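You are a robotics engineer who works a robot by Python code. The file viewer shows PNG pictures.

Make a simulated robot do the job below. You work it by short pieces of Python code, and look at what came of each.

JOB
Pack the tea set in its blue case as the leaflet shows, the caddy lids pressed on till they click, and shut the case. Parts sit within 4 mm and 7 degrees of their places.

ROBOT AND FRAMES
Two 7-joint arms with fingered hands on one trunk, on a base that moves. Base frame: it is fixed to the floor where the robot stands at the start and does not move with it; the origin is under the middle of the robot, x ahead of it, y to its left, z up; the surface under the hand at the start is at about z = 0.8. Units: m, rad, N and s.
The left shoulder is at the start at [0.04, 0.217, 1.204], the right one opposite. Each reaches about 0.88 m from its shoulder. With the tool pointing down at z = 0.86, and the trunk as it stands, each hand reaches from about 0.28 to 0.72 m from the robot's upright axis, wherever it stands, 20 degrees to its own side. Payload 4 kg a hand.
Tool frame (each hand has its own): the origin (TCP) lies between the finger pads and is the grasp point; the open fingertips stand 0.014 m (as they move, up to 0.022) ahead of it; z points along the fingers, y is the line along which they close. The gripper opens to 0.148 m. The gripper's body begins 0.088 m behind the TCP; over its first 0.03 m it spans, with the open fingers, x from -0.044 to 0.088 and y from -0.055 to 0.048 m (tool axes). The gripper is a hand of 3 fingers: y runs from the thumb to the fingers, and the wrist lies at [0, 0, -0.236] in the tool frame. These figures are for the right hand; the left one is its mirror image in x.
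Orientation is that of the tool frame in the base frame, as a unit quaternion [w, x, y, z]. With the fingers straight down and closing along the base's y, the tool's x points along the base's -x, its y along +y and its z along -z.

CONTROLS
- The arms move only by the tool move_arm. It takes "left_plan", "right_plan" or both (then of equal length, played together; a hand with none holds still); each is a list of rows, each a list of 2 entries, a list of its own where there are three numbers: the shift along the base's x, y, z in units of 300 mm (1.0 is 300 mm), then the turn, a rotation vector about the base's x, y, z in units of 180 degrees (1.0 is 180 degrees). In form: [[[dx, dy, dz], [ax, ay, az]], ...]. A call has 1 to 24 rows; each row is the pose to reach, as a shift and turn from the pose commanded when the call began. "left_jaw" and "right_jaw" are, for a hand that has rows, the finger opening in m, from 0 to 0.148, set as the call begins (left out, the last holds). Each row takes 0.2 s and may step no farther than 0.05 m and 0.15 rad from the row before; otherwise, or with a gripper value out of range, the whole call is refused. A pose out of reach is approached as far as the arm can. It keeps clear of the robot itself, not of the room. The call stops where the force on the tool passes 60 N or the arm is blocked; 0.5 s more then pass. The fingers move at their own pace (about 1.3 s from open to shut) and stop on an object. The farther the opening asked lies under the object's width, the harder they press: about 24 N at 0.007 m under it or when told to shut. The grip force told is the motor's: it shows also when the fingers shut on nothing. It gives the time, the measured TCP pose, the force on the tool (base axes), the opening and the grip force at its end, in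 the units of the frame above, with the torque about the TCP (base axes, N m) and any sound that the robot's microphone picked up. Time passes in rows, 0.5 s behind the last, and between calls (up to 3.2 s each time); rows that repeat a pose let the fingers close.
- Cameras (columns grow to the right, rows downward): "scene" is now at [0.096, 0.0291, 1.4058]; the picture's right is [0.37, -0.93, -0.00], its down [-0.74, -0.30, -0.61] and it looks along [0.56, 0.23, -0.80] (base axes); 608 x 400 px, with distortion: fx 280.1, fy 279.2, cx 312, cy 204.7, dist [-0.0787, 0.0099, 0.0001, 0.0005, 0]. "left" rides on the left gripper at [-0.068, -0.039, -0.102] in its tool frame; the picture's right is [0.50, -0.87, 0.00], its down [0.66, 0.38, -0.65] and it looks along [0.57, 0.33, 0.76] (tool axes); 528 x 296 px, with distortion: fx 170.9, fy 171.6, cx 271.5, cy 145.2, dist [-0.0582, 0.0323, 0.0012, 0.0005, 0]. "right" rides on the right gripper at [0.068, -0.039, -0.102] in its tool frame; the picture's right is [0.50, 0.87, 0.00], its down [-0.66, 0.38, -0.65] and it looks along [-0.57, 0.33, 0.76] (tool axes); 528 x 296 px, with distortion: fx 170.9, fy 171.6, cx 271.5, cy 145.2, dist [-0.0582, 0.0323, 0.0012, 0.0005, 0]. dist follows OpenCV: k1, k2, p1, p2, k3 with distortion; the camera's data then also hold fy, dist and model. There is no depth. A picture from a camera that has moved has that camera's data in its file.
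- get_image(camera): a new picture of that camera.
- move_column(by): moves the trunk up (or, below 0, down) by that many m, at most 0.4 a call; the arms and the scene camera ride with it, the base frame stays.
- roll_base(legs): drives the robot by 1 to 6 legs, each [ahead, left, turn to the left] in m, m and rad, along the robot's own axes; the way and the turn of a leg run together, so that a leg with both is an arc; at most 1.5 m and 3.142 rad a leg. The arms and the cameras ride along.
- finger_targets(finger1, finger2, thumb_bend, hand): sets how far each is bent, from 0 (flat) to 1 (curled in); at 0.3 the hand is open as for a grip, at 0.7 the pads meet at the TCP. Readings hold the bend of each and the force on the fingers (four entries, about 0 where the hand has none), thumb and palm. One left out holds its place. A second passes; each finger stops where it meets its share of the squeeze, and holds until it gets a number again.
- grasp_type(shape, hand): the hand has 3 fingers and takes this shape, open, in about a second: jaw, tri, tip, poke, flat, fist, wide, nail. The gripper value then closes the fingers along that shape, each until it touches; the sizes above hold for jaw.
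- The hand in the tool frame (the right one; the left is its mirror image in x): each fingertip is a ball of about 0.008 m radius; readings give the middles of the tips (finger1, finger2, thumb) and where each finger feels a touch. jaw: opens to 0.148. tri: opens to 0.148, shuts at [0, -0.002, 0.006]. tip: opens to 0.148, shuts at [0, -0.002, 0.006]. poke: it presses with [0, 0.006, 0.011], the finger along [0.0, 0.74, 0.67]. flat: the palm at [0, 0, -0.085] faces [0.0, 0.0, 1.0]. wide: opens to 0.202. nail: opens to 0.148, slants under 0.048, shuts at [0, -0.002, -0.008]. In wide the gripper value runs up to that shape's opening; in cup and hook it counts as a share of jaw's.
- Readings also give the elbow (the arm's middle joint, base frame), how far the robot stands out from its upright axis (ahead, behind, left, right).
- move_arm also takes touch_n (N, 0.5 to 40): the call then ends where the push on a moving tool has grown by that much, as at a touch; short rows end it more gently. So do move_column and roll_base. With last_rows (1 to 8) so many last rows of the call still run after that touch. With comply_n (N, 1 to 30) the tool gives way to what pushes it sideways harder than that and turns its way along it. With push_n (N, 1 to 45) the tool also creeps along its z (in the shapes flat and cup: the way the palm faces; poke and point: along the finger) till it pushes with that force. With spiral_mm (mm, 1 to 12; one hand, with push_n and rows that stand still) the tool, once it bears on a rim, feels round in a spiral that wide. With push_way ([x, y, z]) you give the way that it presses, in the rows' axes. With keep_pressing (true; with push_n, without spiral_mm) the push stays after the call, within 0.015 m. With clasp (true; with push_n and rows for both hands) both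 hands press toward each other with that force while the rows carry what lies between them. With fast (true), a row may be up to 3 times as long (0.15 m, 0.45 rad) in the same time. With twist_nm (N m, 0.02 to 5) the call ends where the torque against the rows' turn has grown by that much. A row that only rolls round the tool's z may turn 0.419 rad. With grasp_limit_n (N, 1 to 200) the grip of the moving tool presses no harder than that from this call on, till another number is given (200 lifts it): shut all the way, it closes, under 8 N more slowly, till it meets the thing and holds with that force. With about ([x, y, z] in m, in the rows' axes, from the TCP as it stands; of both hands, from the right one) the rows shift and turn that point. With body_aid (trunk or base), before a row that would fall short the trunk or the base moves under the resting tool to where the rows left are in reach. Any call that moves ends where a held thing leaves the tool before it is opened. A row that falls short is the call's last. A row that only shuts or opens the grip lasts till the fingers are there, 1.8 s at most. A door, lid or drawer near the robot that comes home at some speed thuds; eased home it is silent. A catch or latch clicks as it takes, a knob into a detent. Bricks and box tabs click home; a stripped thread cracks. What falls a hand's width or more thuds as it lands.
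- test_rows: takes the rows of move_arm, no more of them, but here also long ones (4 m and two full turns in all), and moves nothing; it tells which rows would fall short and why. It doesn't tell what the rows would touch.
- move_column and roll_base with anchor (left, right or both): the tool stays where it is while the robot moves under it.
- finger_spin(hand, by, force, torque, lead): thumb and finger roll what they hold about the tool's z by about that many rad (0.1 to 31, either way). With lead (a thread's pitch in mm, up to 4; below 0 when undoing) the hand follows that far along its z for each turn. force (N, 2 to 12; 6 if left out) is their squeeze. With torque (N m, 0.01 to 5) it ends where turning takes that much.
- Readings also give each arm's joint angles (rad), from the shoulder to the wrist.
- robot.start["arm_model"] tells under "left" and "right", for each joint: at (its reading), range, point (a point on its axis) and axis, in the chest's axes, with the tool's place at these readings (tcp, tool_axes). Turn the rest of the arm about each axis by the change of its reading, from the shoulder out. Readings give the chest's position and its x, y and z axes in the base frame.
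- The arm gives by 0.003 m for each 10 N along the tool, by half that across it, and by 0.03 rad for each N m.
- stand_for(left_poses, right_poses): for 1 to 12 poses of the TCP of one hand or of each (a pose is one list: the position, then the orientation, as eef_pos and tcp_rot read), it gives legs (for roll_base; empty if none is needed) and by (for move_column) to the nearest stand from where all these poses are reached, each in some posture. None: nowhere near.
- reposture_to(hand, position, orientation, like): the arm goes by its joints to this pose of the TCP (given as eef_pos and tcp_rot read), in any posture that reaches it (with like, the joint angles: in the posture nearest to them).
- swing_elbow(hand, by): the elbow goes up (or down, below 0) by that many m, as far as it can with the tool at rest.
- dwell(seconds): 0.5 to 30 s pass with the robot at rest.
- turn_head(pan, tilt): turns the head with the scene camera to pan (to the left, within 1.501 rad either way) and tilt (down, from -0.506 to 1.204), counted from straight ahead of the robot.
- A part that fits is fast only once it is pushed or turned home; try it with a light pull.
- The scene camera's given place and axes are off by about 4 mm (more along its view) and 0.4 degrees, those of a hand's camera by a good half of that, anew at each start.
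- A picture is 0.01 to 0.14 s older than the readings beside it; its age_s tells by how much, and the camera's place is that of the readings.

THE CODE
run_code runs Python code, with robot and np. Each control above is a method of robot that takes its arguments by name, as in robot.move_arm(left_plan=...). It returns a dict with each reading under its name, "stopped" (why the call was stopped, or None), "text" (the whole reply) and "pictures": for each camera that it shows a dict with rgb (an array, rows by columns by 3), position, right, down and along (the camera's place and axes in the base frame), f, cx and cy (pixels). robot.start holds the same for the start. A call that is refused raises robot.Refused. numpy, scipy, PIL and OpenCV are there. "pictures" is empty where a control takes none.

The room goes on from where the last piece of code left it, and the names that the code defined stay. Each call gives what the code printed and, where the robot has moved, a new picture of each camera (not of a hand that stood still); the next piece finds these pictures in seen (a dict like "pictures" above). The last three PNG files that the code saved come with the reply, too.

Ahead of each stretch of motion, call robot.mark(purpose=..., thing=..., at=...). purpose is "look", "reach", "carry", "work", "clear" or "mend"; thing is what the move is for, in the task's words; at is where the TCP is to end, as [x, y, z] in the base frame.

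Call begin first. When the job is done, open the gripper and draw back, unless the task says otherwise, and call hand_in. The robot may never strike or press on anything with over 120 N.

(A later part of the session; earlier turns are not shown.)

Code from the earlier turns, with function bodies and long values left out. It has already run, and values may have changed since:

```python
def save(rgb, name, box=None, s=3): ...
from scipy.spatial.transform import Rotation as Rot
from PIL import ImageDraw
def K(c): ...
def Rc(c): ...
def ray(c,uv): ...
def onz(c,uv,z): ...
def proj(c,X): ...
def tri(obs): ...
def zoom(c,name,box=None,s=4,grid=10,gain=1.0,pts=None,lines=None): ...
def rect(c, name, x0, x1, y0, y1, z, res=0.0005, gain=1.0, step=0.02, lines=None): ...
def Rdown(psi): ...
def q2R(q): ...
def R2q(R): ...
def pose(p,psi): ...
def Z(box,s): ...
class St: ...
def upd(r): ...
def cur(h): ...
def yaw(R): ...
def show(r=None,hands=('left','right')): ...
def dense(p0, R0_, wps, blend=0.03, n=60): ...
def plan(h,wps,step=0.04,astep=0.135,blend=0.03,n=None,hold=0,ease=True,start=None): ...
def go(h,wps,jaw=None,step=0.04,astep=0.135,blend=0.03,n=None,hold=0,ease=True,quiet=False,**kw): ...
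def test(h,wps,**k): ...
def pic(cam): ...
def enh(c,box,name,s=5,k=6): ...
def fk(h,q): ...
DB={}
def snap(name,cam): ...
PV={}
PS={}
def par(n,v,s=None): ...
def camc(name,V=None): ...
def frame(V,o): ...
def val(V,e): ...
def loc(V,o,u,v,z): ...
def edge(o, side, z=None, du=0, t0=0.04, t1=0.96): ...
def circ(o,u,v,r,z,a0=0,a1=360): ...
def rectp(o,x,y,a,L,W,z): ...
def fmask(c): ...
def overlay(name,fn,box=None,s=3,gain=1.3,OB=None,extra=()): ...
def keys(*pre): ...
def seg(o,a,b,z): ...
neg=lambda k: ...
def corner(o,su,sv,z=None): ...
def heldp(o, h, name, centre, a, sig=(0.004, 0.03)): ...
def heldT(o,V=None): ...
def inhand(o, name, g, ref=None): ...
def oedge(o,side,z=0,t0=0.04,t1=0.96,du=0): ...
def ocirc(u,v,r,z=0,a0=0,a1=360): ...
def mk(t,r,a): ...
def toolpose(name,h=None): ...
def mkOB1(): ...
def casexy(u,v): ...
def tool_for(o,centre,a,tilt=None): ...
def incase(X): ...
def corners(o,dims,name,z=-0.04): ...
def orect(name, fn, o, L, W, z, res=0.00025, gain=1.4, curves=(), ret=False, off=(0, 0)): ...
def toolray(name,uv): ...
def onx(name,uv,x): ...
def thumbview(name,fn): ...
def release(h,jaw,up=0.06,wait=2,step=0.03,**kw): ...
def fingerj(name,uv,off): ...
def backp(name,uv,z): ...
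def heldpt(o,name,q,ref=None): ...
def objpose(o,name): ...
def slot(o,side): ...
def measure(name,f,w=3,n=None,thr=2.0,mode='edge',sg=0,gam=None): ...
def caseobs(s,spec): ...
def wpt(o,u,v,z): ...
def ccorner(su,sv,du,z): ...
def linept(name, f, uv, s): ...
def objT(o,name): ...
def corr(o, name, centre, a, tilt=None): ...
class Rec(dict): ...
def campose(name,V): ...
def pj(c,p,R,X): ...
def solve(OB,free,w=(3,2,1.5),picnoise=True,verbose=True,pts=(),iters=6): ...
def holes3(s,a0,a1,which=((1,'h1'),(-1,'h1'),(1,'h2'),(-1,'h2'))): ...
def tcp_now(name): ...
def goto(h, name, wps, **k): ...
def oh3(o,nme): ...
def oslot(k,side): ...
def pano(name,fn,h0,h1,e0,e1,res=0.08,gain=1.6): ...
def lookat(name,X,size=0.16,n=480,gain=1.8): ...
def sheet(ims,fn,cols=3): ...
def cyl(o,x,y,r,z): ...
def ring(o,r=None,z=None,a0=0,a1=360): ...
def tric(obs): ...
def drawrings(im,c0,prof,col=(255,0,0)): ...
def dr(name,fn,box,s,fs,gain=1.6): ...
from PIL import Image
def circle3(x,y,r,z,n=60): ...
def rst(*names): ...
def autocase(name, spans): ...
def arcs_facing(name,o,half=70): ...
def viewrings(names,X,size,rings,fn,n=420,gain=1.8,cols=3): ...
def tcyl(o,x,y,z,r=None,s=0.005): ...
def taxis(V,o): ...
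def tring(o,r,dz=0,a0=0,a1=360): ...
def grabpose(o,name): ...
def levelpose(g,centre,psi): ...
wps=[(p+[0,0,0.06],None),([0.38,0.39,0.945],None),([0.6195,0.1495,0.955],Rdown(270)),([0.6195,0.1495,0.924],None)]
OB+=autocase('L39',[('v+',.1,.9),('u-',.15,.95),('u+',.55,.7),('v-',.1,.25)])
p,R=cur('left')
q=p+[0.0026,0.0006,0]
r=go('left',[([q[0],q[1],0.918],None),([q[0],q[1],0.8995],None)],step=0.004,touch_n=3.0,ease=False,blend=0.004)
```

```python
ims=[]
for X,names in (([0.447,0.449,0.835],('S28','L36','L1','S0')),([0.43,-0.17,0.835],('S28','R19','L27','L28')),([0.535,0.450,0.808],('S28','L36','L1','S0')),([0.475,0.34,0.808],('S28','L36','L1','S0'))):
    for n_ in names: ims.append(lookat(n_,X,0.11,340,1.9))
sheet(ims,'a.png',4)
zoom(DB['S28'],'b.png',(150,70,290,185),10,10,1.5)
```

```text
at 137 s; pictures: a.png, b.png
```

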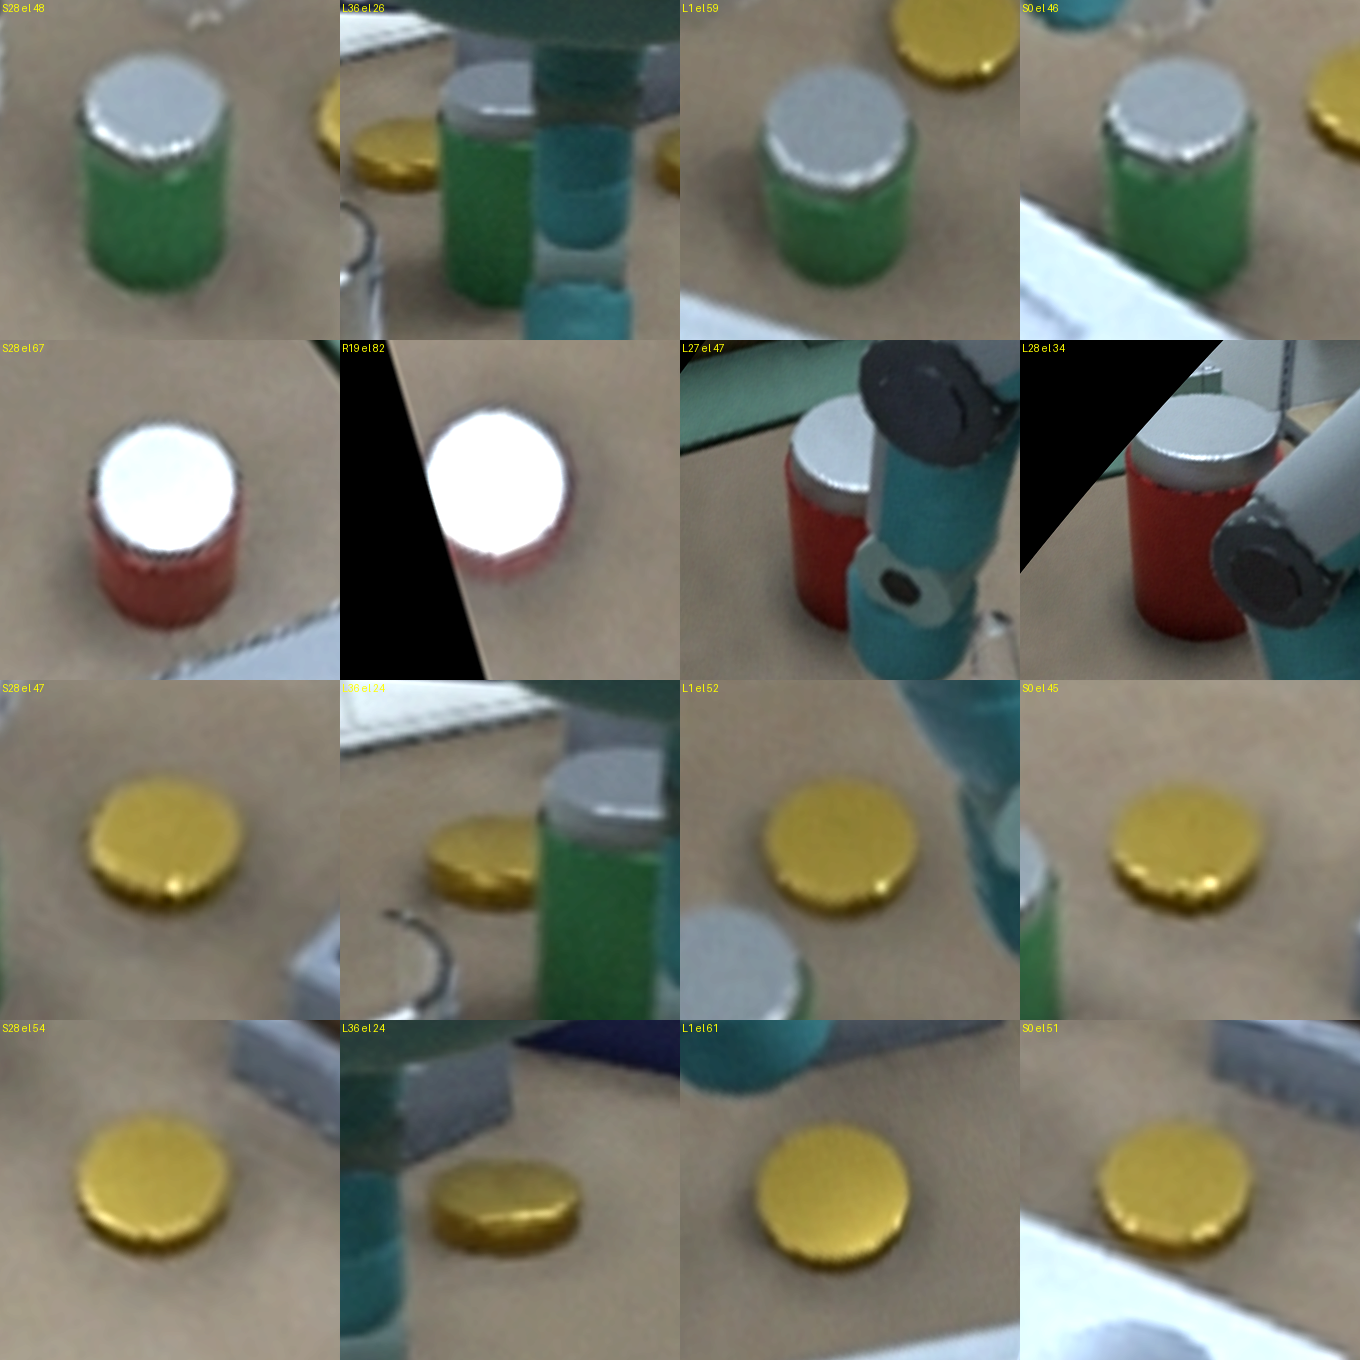

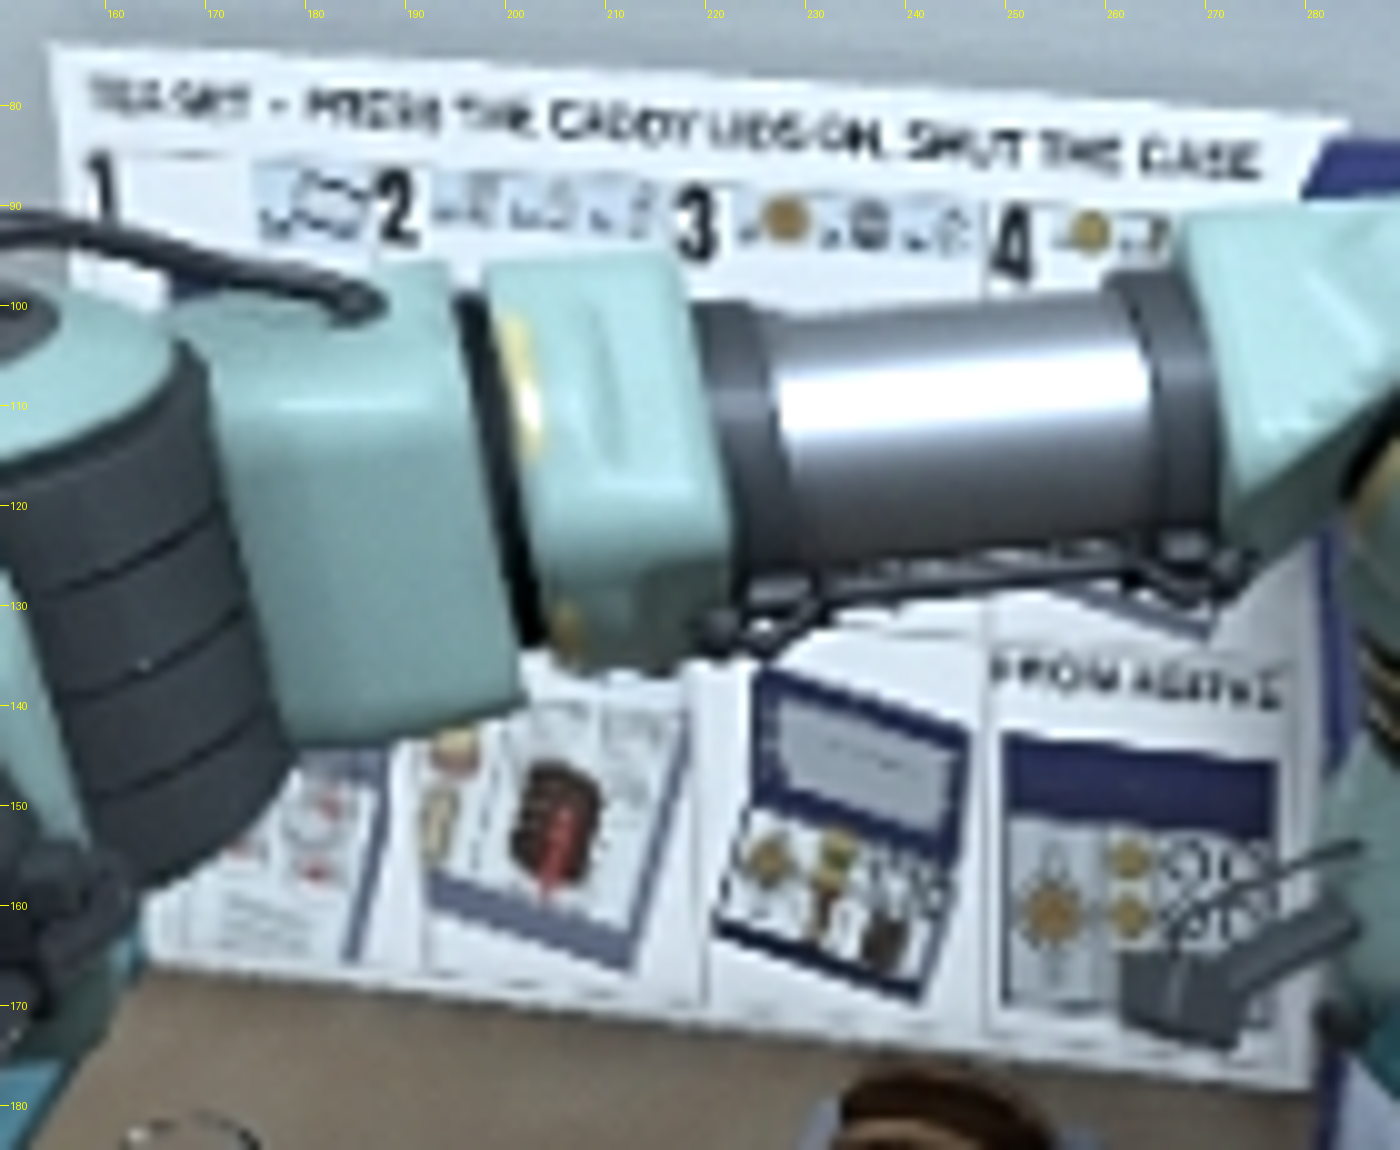

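```python
cyl('gc',0.4455,0.4515,0.0218,0.866);cyl('rc',0.4305,-0.1675,0.0218,0.866);par('cad.R',0.0235,0.002);par('cad.z',0.866,0.003);par('cad.n',0.0218,0.002);par('cad.s',0.856,0.003)
cyl('g1',0.5345,0.452,0.024,0.812);cyl('g2',0.474,0.3435,0.024,0.812);par('gl.R',0.024,0.002);par('gl.z',0.812,0.003)
OB=[]
def cadobs(o,n_,top=(80,280),bot=(-70,70)):
    a=arcs_facing(n_,o);out=[]
    if top: out.append((n_,ring(o,r='cad.n',z='cad.z',a0=a+top[0],a1=a+top[1]),dict(thr=5)))
    if bot: out.append((n_,ring(o,r='cad.R',z=0.799,a0=a+bot[0],a1=a+bot[1]),dict(thr=4)))
    return out
def globs(o,n_,top=(80,280),bot=(-70,70)):
    a=arcs_facing(n_,o);out=[]
    if top: out.append((n_,ring(o,r='gl.R',z='gl.z',a0=a+top[0],a1=a+top[1]),dict(thr=4)))
    if bot: out.append((n_,ring(o,r='gl.R',z=0.799,a0=a+bot[0],a1=a+bot[1]),dict(thr=4)))
    return out
def side(o,n_,r,z0,z1,s):
    c=camc(n_)['position']
    def f(V,t):
        C=np.array([V[o+'.x'],V[o+'.y']]);d=c[:2]-C;D=np.linalg.norm(d);rr=val(V,r);a=np.arctan2(d[1],d[0])+s*np.arccos(min(rr/D,1))
        P=C+rr*np.array([np.cos(a),np.sin(a)]);return np.c_[np.full(len(t),P[0]),np.full(len(t),P[1]),z0+(z1-z0)*t]
    return (n_,f,dict(thr=4))
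for n_ in('S28','L1','S27'): OB+=cadobs('gc',n_)+[side('gc',n_,'cad.R',.803,.85,1),side('gc',n_,'cad.R',.803,.85,-1)]+globs('g1',n_)+globs('g2',n_)
OB+=cadobs('gc','L36',(200,270),(-80,0))+[side('gc','L36','cad.R',.803,.85,-1)]+globs('g2','L36')+globs('g1','L36',(190,280),(-80,10))
for n_ in('S28','S0','S23'): OB+=cadobs('rc',n_)+[side('rc',n_,'cad.R',.803,.85,1),side('rc',n_,'cad.R',.803,.85,-1)]
OB+=cadobs('rc','L28',(100,250),(-80,20))+[side('rc','L28','cad.R',.803,.85,-1)]+cadobs('rc','L27',(200,280),(-80,-20))+[side('rc','L27','cad.R',.803,.85,-1)]
for n_ in('L27','L28'): DB[n_]['masks']=[]
solve(OB,['gc.x','gc.y','rc.x','rc.y','g1.x','g1.y','g2.x','g2.y','cad.R','cad.z','cad.n','gl.R','gl.z'],w=(2.5,2,1.5))
ims=[]
for o,names in (('gc',('S28','L36','L1','S0')),('rc',('S28','R19','L27','L28')),('g1',('S28','L36','L1','S0')),('g2',('S28','L36','L1','S0'))):
    x,y=PV[o+'.x'],PV[o+'.y']
    rr=[circle3(x,y,PV['cad.n'],PV['cad.z']),circle3(x,y,PV['cad.R'],0.799),circle3(x,y,PV['cad.R'],PV['cad.z']-0.010)] if o[1]=='c' else [circle3(x,y,PV['gl.R'],PV['gl.z']),circle3(x,y,PV['gl.R'],0.799)]
    for n_ in names:
        im=lookat(n_,[x,y,0.835 if o[1]=='c' else 0.806],0.1 if o[1]=='c' else 0.07,340,1.9);d=ImageDraw.Draw(im)
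        for P in rr: d.line([tuple(q) for q in im.fmap(P)],fill=(255,0,255),width=1)
        ims.append(im)
sheet(ims,'a.png',4)
```

```text
median |res| px: {'L1': 0.28, 'L27': 0.05, 'L28': 0.12, 'L36': 0.39, 'S0': 0.08, 'S23': 0.06, 'S27': 0.17, 'S28': 0.13} lost [(11, 'L1')] pts []
gc.x=442.9(0.5)  gc.y=450.6(0.5)  rc.x=425.8(0.4)  rc.y=-168.1(0.4)  g1.x=539.0(0.6)  g1.y=456.7(0.5)  g2.x=475.4(0.5)  g2.y=347.6(0.5)  cad.R=23.2(0.1)  cad.z=866.3(0.2)  cad.n=20.9(0.1)  gl.R=21.5(0.1)  gl.z=810.8(0.4)
at 137 s; pictures: a.png
```

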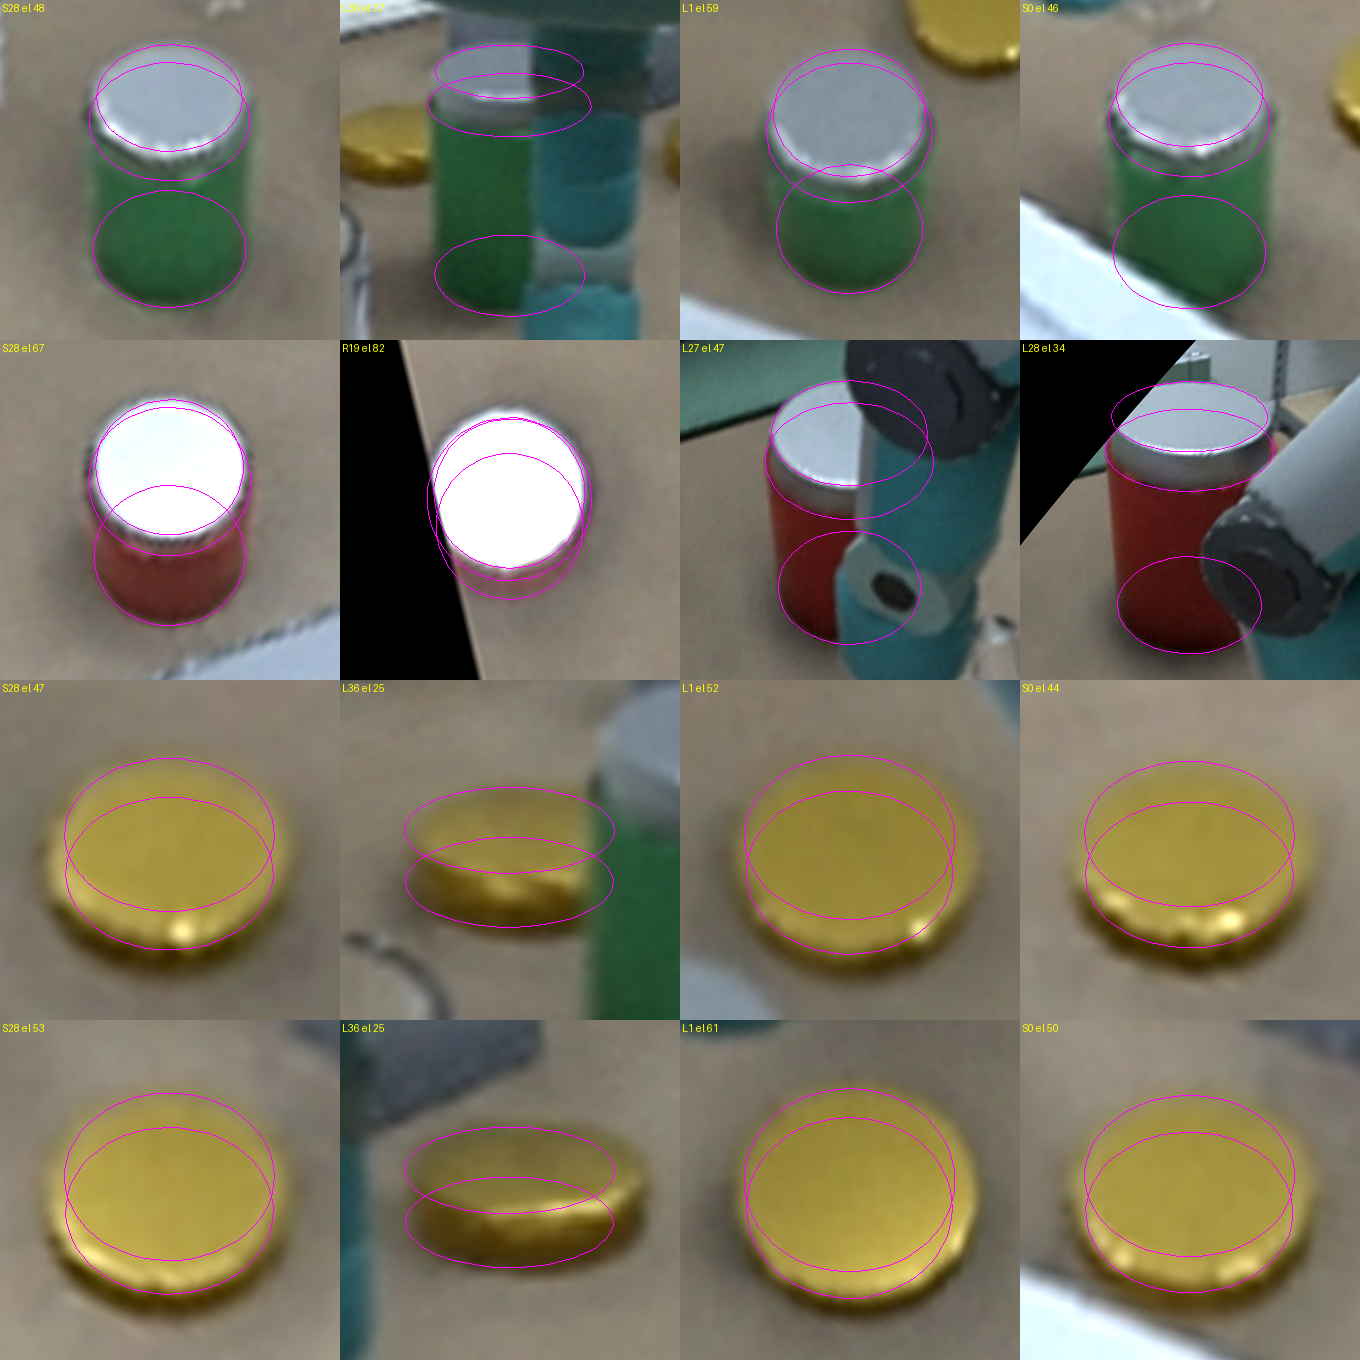

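```python
def hits(o,P,quad):
    A,B,C,D=[np.array(x,float) for x in quad];n=np.cross(B-A,D-A);d=P-o;t=((A-o)@n)/(d@n);X=o+d*t[:,None]
    a=(X-A)@(B-A)/((B-A)@(B-A));b=(X-A)@(D-A)/((D-A)@(D-A));return (t>0)&(t<1)&(a>0)&(a<1)&(b>0)&(b<1)
def C3(u,v,z): return loc(PV,'case',u,v,z)[0]
quads=[[C3(.123,.173,.853),C3(.123,-.173,.853),C3(.166,-.173,1.096),C3(.166,.173,1.096)],[C3(.162,.173,.846),C3(.162,-.173,.846),C3(.205,-.173,1.089),C3(.205,.173,1.089)],
[C3(.123,.173,.799),C3(.123,-.173,.799),C3(.123,-.173,.853),C3(.123,.173,.853)],[C3(.123,.173,.853),C3(.123,-.173,.853),C3(-.123,-.173,.853),C3(-.123,.173,.853)],
[[0.725,0.266,.8],[0.64,0.63,.8],[0.70,0.644,1.06],[0.785,0.28,1.06]]]
U,Vv=np.meshgrid(np.arange(0.336,-0.336,-0.004),np.arange(0.44,-0.44,-0.004),indexing='ij')
for zz,fn in((0.805,'a.png'),):
    P=loc(PV,'tab',U.ravel(),Vv.ravel(),zz);cnt=np.zeros(len(P))
    for n_ in DB:
        c=camc(n_);q=(P-c['position'])@Rc(c);ok=(q[:,2]>0.02)&(np.hypot(q[:,0],q[:,1])<2*q[:,2]);uv=np.zeros((len(P),2));uv[ok]=proj(c,P[ok]);H,W=DB[n_]['rgb'].shape[:2]
        ok&=(uv[:,0]>0)&(uv[:,0]<W-1)&(uv[:,1]>0)&(uv[:,1]<H-1)
        for qd in quads: ok&=~hits(c['position'],P,qd)
        cnt+=ok
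    im=Image.fromarray(np.clip(cnt.reshape(U.shape)*20+(cnt.reshape(U.shape)>0)*60,0,255).astype(np.uint8)).resize((U.shape[1]*4,U.shape[0]*4),Image.NEAREST);im.save(fn)
orect('S28','b.png','tab',0.8,1.1,0.80,res=0.001,gain=1.7)
```

```text
at 137 s; pictures: a.png, b.png
```

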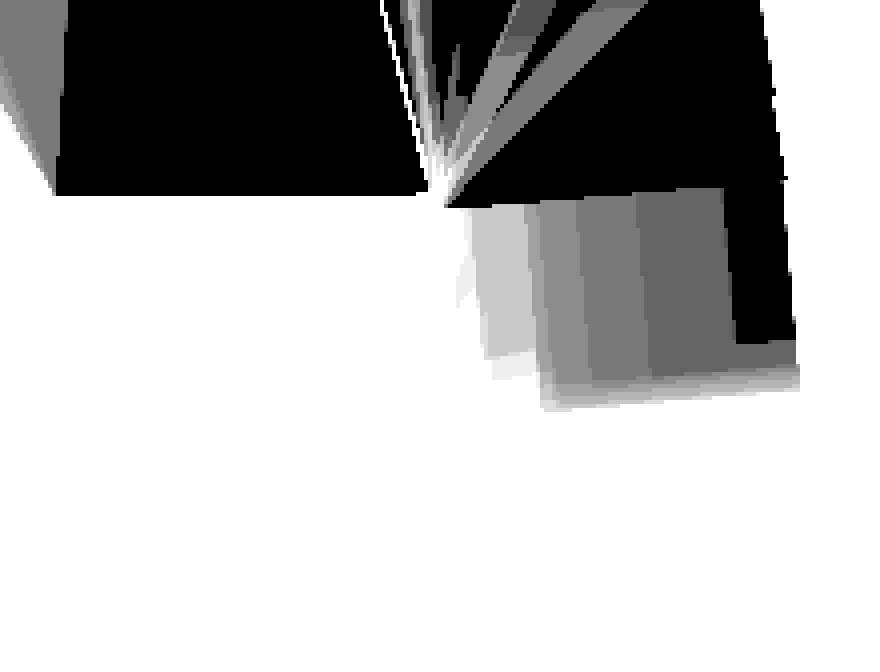

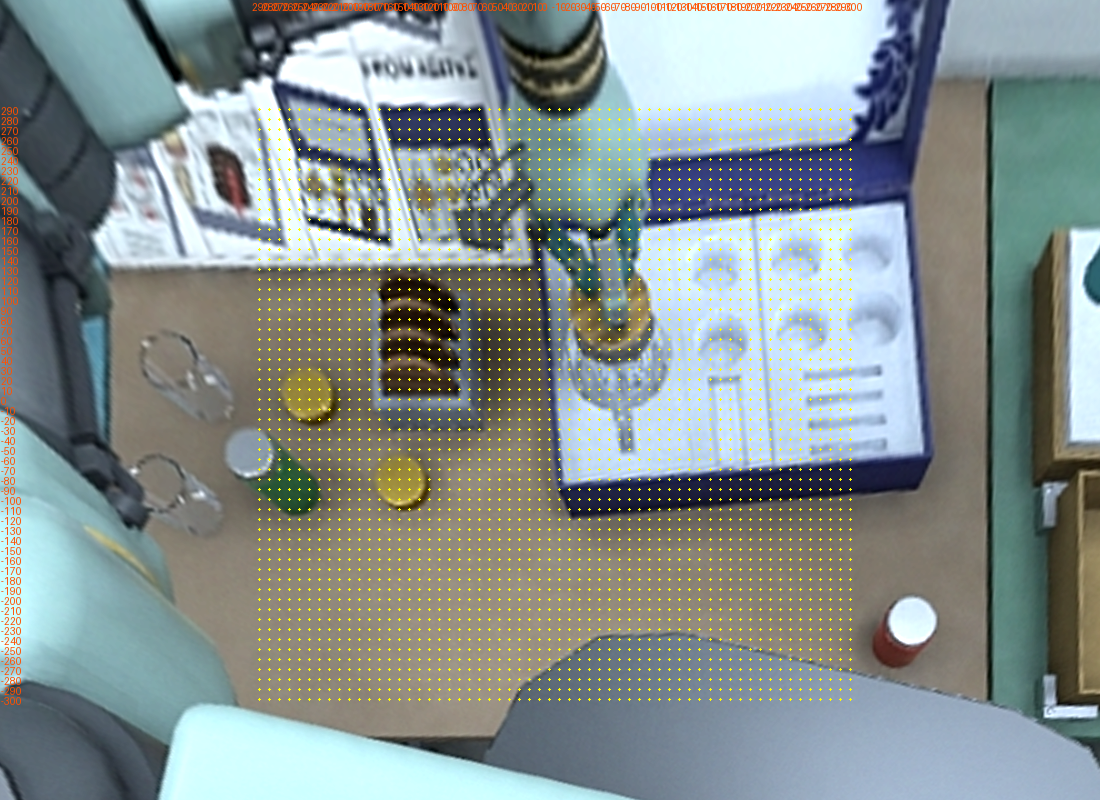

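```python
def recenter(o,u,v):
    P=C3(u,v,0.845);PV[o+'.x'],PV[o+'.y']=P[:2];PV[o+'.a']=PV['case.a']+np.pi/2
    PS[o+'.x']=(P[0],0.001);PS[o+'.y']=(P[1],0.001);PS[o+'.a']=(PV[o+'.a'],0.003)
rectp('j3',0,0,0,0.1394,0.238,0.8448)
recenter('j1',0,0.0105);recenter('j3',0,-0.0992);recenter('j2',0,0.1084)
def holes(name,gam=None):
    out=[]
    for v in('i1.h1','i1.h2'): out.append((name,circ('j1',0,v,'i1.hr','j1.z'),dict(thr=1.0)))
    for u in(1,-1):
        for v in('i3.h1','i3.h2'): out.append((name,circ('j3',u*PV['i3.hu'],v,'i3.hr','j3.z'),dict(thr=1.0)))
    return out
def slots():
    out=[]
    for k in range(4):
        v=PV['i3.s0']+k*PV['i3.sp'];a,b=PV['i3.sl'],PV['i3.sw'];out.append(loc(PV,'j3',np.array([a,a,-a,-a,a]),v+np.array([b,-b,-b,b,b]),0.8448))
    return out
cv=[o[1] for o in holes('S27')]+slots()+[edge('j1','u+'),edge('j1','u-'),edge('j3','u+')]
ims=[orect(n_,None,'case',0.27,0.37,0.8448,res=0.00055,gain=g_,curves=cv) for n_,g_ in (('S27',(90,170)),('L26',(70,160)),('L30',(70,150)),('L40',(70,160)))]
sheet(ims,'a.png',2)
H1=loc(PV,'j1',0,PV['i1.h1'],0.871)[0];H2=loc(PV,'j1',0,PV['i1.h2'],0.871)[0];print(H1,H2)
def tst(h,P,R):
    p0,R0=cur(h);rows=[[[float(x) for x in (np.array(P)-p0)/0.3],[float(x) for x in (R*R0.inv()).as_rotvec()/np.pi]]]
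    r=robot.test_rows(**{h+'_plan':rows});return r['text'].split('\n')[0][:260]
for psi in(200,240,270,300): print('L H2',psi,tst('left',H2,Rdown(psi)))
print('L red',tst('left',[0.4258,-0.1681,0.856],Rdown(230)))
for tl in(0,4,7,10):
    R=Rot.from_rotvec(np.radians(tl)*np.array([np.sin(.6),-np.cos(.6),0]))*Rdown(90);print('R H1',tl,tst('right',H1,R))
```

```text
[0.6519 0.0603 0.871 ] [0.7185 0.0815 0.871 ]
L H2 200 every row is in reach
L H2 240 every row is in reach
L H2 270 every row is in reach
L H2 300 every row is in reach
L red every row is in reach
R H1 0 right hand would fall short: row 1 (row 1: joint 2 at its end (1 is at the shoulder); short by 0.039 m and 0.0 rad; no clear posture reaches the last pose from here; it does with the base 0.1 m ahead and 0.0 to the left; it does with the tool turned by [0.367,
R H1 4 right hand would fall short: row 1 (row 1: joint 2 at its end (1 is at the shoulder); short by 0.019 m and 0.0 rad; the last pose is in reach with the trunk moved by -0.1 m; with body_aid the robot looks for a place from which the rows are in reach)
R H1 7 every row is in reach
R H1 10 every row is in reach
at 137 s; pictures: scene, a.png
```

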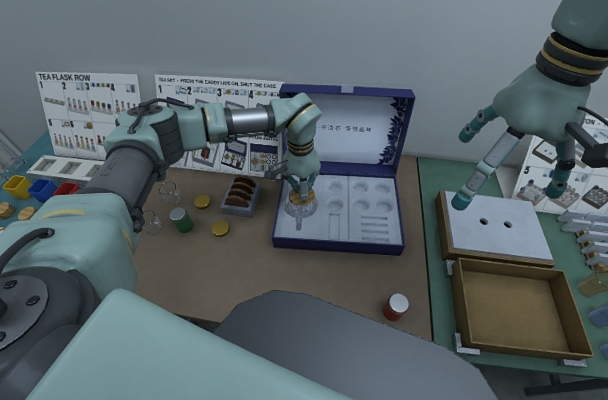

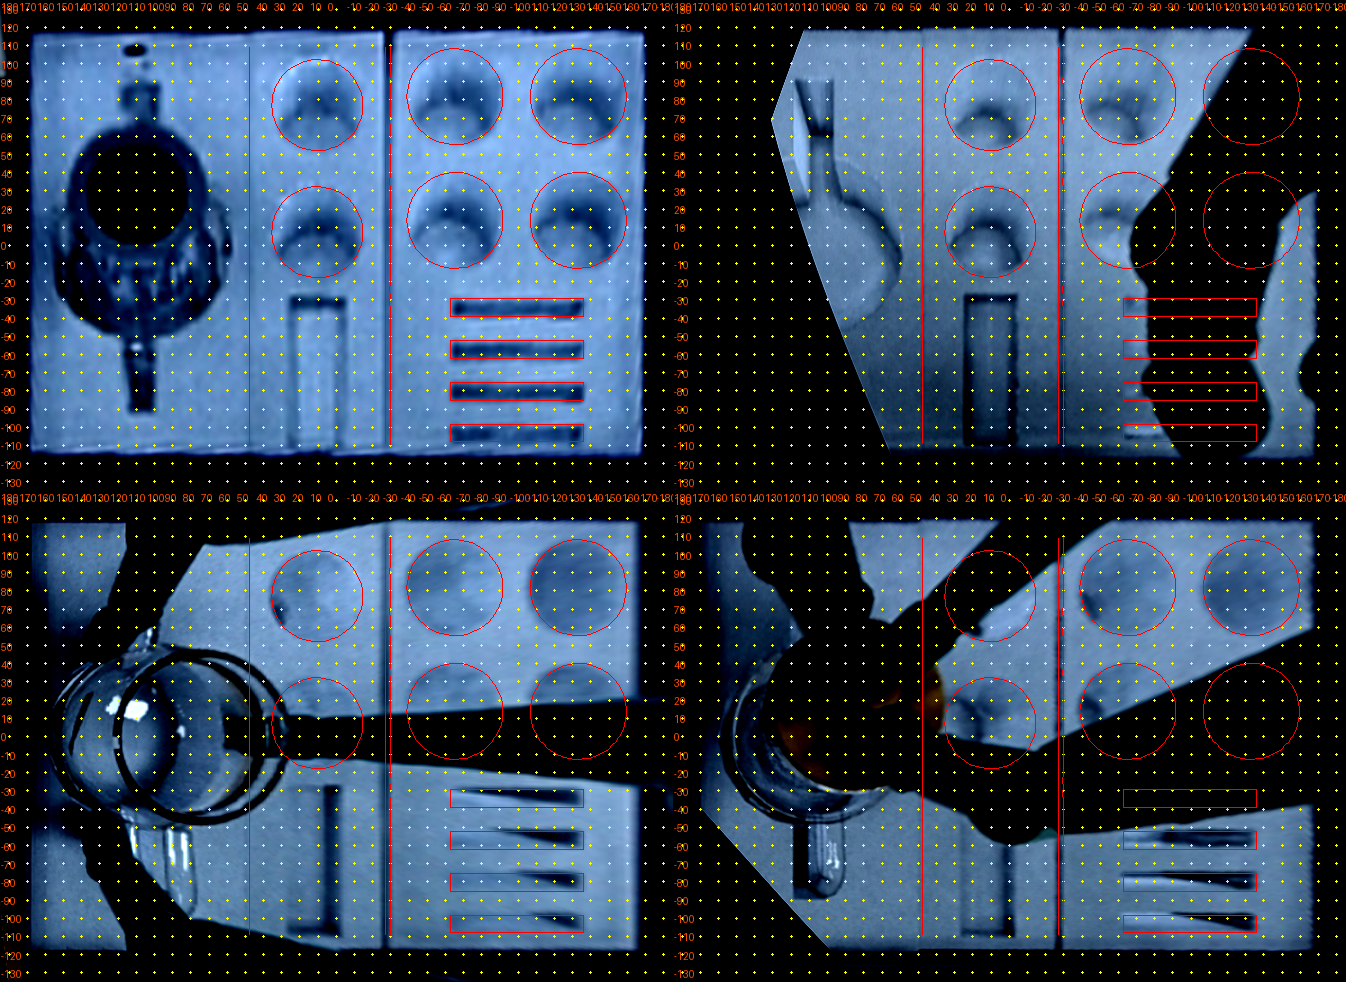

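```python
robot.mark(purpose='clear',thing='teapot lid',at=[0.62,0.15,0.945])
p=cur('left')[0]
upd(robot.move_arm(left_plan=[[[0,0,0.0005/0.3],[0,0,0]],[[0,0,0.002/0.3],[0,0,0]]],left_jaw=0.03));show(hands=('left',))
robot.mark(purpose='reach',thing='green caddy',at=[0.4429,0.4506,0.855])
p=cur('left')[0]
wps=[(p+[0,0,0.045],None),([0.4429,0.4506,0.945],Rdown(270)),([0.4429,0.4506,0.897],None)]
r=test('left',wps)
if 'every row' in r['text']:
    go('left',wps,jaw=0.074)
    snap('L41','left');snap('S29','scene');snap('R20','right');DB['L41']['open']=False;DB['L41']['masks']=[]
    zoom(DB['L41'],'b.png',(130,30,410,250),5,10,1.8)
```

```text
t 138.3 stopped: None base [0.0747, -0.0877, -0.002] chest [0.0836, -0.0938, 1.2869]
  left [0.6236, 0.1488, 0.9052] yaw -90.0 z [ 0.002  0.    -1.   ] F [0.4, 0.7, -0.2] M [-0.01, -0.02, 0.01] gap 0.0294 gf 0.2 bend [0.62, 0.62, 0.62] ff [0.1, 0.0, 0.0, 0.1, 0.0, 0.0]
    tips [[-0.0196, 0.0106, 0.0058], [0.0202, 0.0119, 0.0058], [-0.0004, -0.0228, 0.0057]] q [1.267, 0.67, -1.527, 1.47, -2.309, 1.679, 1.878]
   ["left joints allow a turn about the tool's z of: [5.061, -1.396]"]
12 rows: every row is in reach
left fingertips at the last pose, as now bent (base frame): [[0.422, 0.44, 0.891], [0.462, 0.44, 0.891], [0.442, 0.474, 0.891]]
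t 142.0 stopped: None base [0.0747, -0.0877, -0.002] chest [0.0814, -0.0919, 1.2861]
  left [0.4415, 0.4498, 0.897] yaw -90.0 z [ 0.002  0.    -1.   ] F [-0.2, -0.3, 0.4] M [0.02, 0.0, -0.02] gap 0.0738 gf 0.1 bend [0.5, 0.5, 0.5] ff [0.1, 0.1, 0.0, 0.1, 0.1, 0.0]
    tips [[-0.0391, 0.0228, 0.0062], [0.0394, 0.0225, 0.0057], [0.001, -0.0453, 0.0058]] q [1.084, 1.442, -1.518, 1.67, -2.068, 1.351, 1.443]
   ["left joints allow a turn about the tool's z of: [4.363, -1.571]"]
at 142 s; pictures: scene, left, b.png
```

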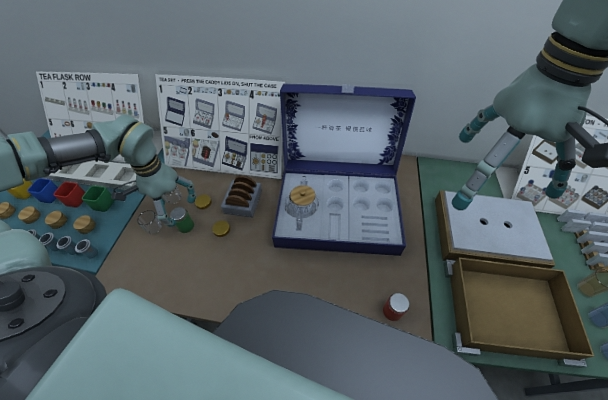

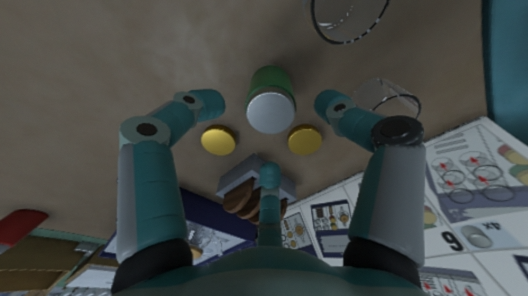

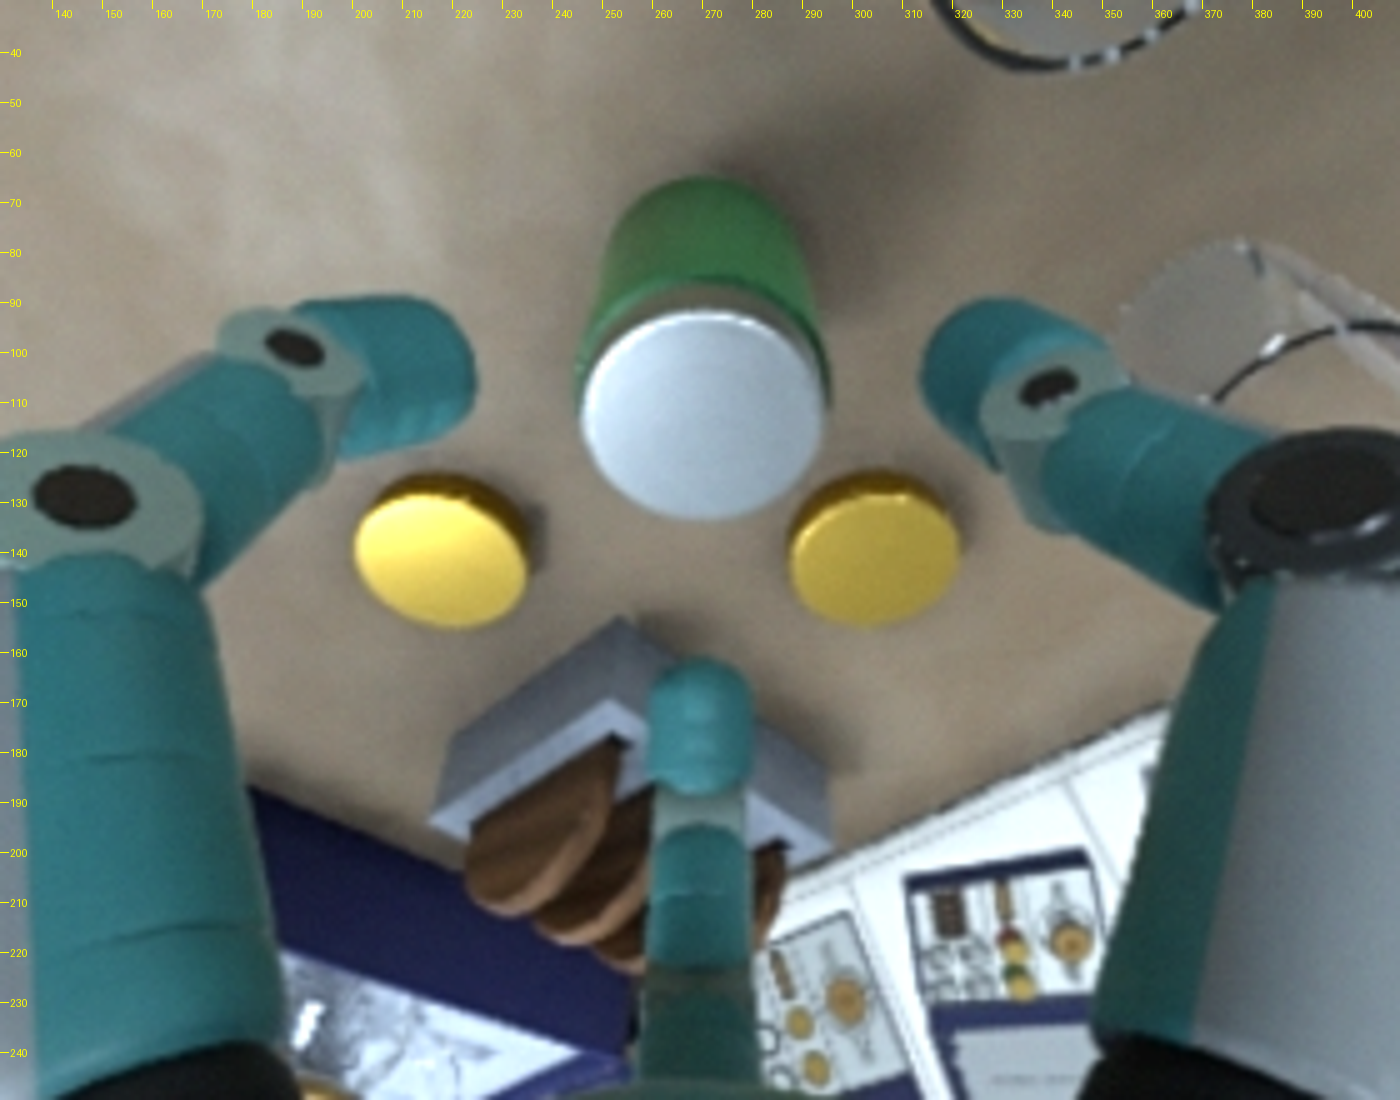

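```python
rst('L36','S28','S27','L1')
PV.update({'g1.x':0.537,'g1.y':0.454,'g2.x':0.474,'g2.y':0.345,'gl.R':0.0238,'gl.z':0.811})
for k in('g1.x','g1.y','g2.x','g2.y'): PS[k]=(PV[k],0.004)
OB=cadobs('gc','L41')+[side('gc','L41','cad.R',.803,.85,1),side('gc','L41','cad.R',.803,.85,-1)]+globs('g1','L41',(70,290))+globs('g2','L41',(70,290))
for n_ in('S28','S27'): OB+=cadobs('gc',n_)+[side('gc',n_,'cad.R',.803,.85,1),side('gc',n_,'cad.R',.803,.85,-1)]
OB+=globs('g2','L36',(80,280),(-70,70))
solve(OB,['gc.x','gc.y','g1.x','g1.y','g2.x','g2.y','gl.R','gl.z'],w=(2,1.5,1.2))
overlay('L41','a.png',(190,55,330,165),9,1.6)
print(tcp_now('L41'),cur('left')[0])
if np.hypot(PV['gc.x']-0.4429,PV['gc.y']-0.4506)<0.002:
    goto('left','L41',[([PV['gc.x'],PV['gc.y'],0.854],None)],step=0.02)
    go('left',[(None,None)],jaw=0,n=1,grasp_limit_n=10)
```

```text
median |res| px: {'L36': 0.16, 'L41': 0.09, 'S27': 0.08, 'S28': 0.06} lost [] pts []
gc.x=442.4(0.5)  gc.y=450.5(0.5)  g1.x=534.1(0.6)  g1.y=453.6(0.6)  g2.x=472.2(0.6)  g2.y=346.3(0.6)  gl.R=23.8(0.2)  gl.z=812.4(0.4)
[0.4417 0.4496 0.8959] [0.4415 0.4498 0.897 ]
t 143.1 stopped: None base [0.0747, -0.0877, -0.002] chest [0.0816, -0.0919, 1.2861]
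  left [0.4434, 0.4505, 0.8567] yaw -90.0 z [ 0.002  0.002 -1.   ] F [0.6, -0.2, 0.6] M [0.0, 0.01, 0.01] gap 0.0738 gf 0.0 bend [0.5, 0.5, 0.5] ff [0.0, 0.0, 0.0, 0.1, 0.0, 0.0]
    tips [[-0.0391, 0.0228, 0.0062], [0.0394, 0.0225, 0.0057], [0.001, -0.0453, 0.0058]] q [1.002, 1.386, -1.536, 1.592, -2.042, 1.229, 1.473]
   ["left joints allow a turn about the tool's z of: [4.538, -1.571]"]
t 144.8 stopped: None base [0.0747, -0.0877, -0.002] chest [0.0816, -0.0918, 1.2861]
  left [0.4435, 0.4506, 0.8563] yaw -90.1 z [ 0.     0.002 -1.   ] F [-0.4, 0.2, 0.4] M [-0.02, 0.01, 0.01] gap 0.0441 gf 10.1 bend [0.58, 0.59, 0.58] ff [8.4, 9.0, 0.0, 0.0, 9.0, 0.0]
    tips [[-0.0267, 0.0149, 0.0056], [0.0236, 0.014, 0.006], [0.0004, -0.0296, 0.005]] q [1.002, 1.386, -1.536, 1.592, -2.042, 1.229, 1.473]
   ['left_mean force: [-0.04, 0.12, 0.18]', 'left_touch: [[-0.0227, 0.0123, 0.0047], [0.0198, 0.0104, 0.0059], [0.0007, -0.0225, 0.005]]', 'right_mean force: [0.06, 0.23, 0.0]', "left joints allow a turn about the tool's z of: [4.538, -1.571]"]
at 145 s; pictures: scene, left, a.png
```

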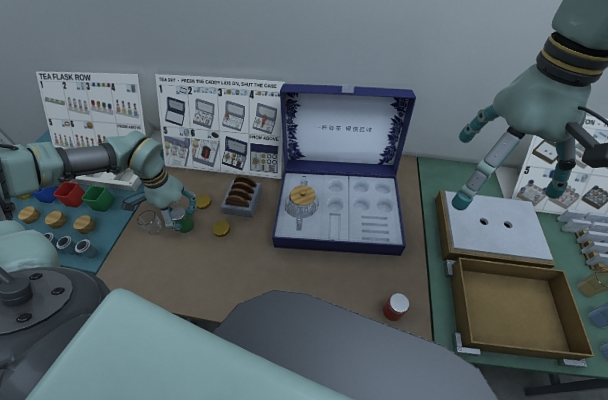

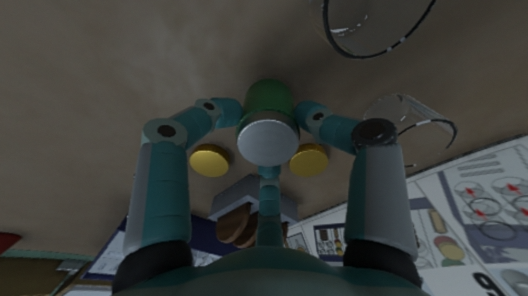

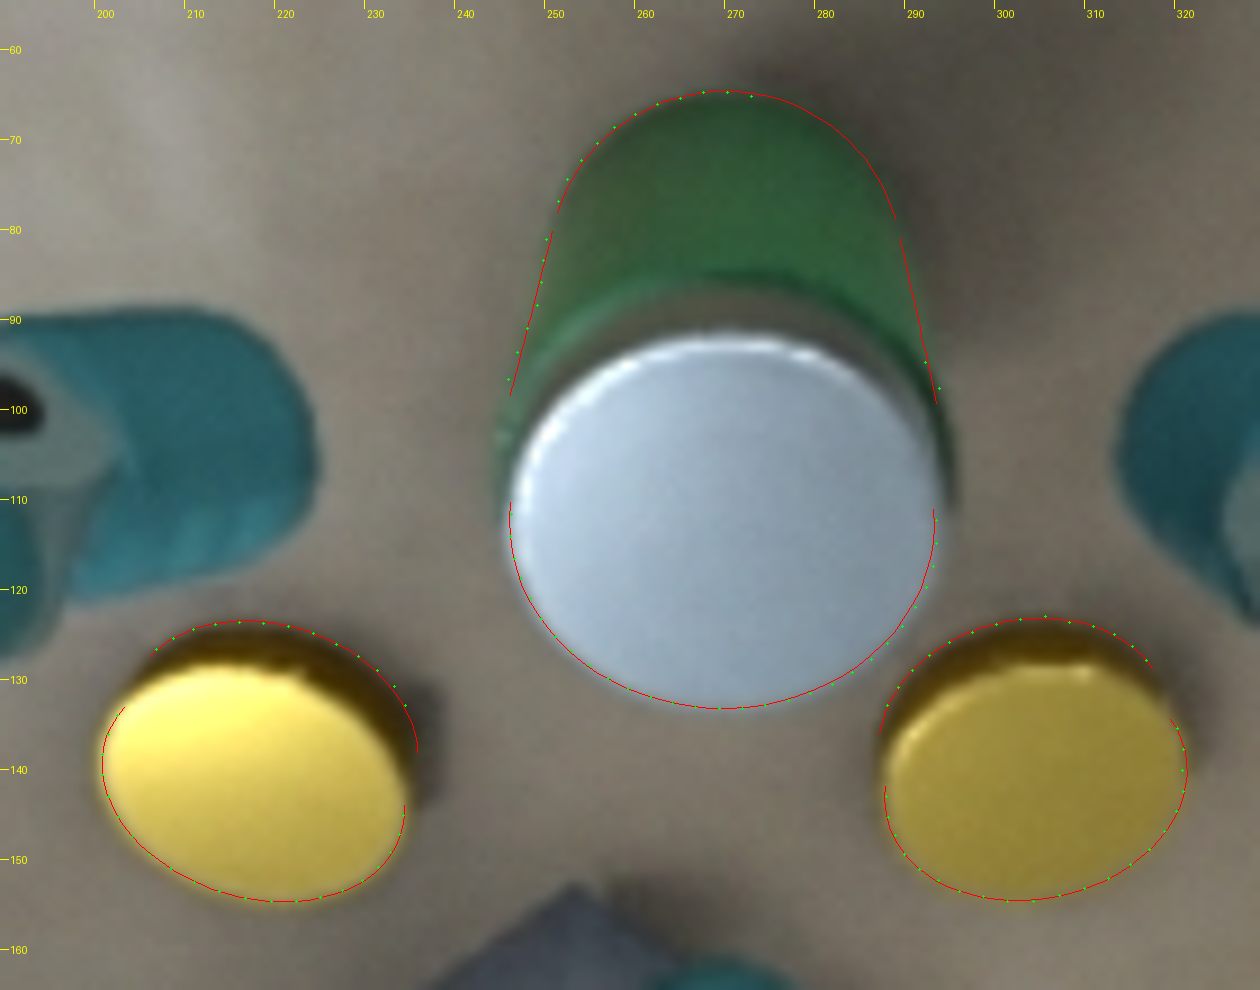

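```python
snap('L42','left');DB['L42']['open']=False;DB['L42']['masks']=[]
robot.mark(purpose='carry',thing='green caddy',at=[0.72,0.0815,0.871])
p=cur('left')[0]
wps=[(p+[0,0,0.085],None),([0.53,0.31,0.985],None),([0.7205,0.0818,0.98],Rdown(270)),([0.7205,0.0818,0.914],None)]
r=test('left',wps)
if 'every row' in r['text']:
    go('left',wps)
    snap('L43','left');snap('S30','scene');snap('R21','right');DB['L43']['open']=False;DB['L43']['masks']=[]
    zoom(DB['L43'],'b.png',(190,30,350,180),8,10,1.6)
```

```text
17 rows: every row is in reach
left fingertips at the last pose, as now bent (base frame): [[0.692, 0.068, 0.908], [0.743, 0.069, 0.907], [0.719, 0.112, 0.908]]
t 149.5 stopped: None base [0.0747, -0.0877, -0.002] chest [0.0837, -0.0938, 1.2866]
  left [0.7188, 0.0816, 0.9134] yaw -90.0 z [ 0.     0.002 -1.   ] F [-0.6, 0.7, -0.6] M [-0.01, 0.02, -0.02] gap 0.0439 gf 9.8 bend [0.58, 0.59, 0.58] ff [7.9, 8.8, 0.0, 0.1, 9.0, 0.1]
    tips [[-0.0276, 0.0157, 0.0049], [0.0236, 0.014, 0.006], [0.0004, -0.0296, 0.005]] q [1.321, 0.295, -1.492, 0.845, -2.274, 1.693, 1.613]
   ['left_touch: [[-0.0218, 0.0117, 0.0055], [0.0199, 0.0114, 0.0064], [0.0001, -0.0228, 0.0047]]', "left joints allow a turn about the tool's z of: [4.538, -1.571]"]
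at 149 s; pictures: scene, left, b.png
```

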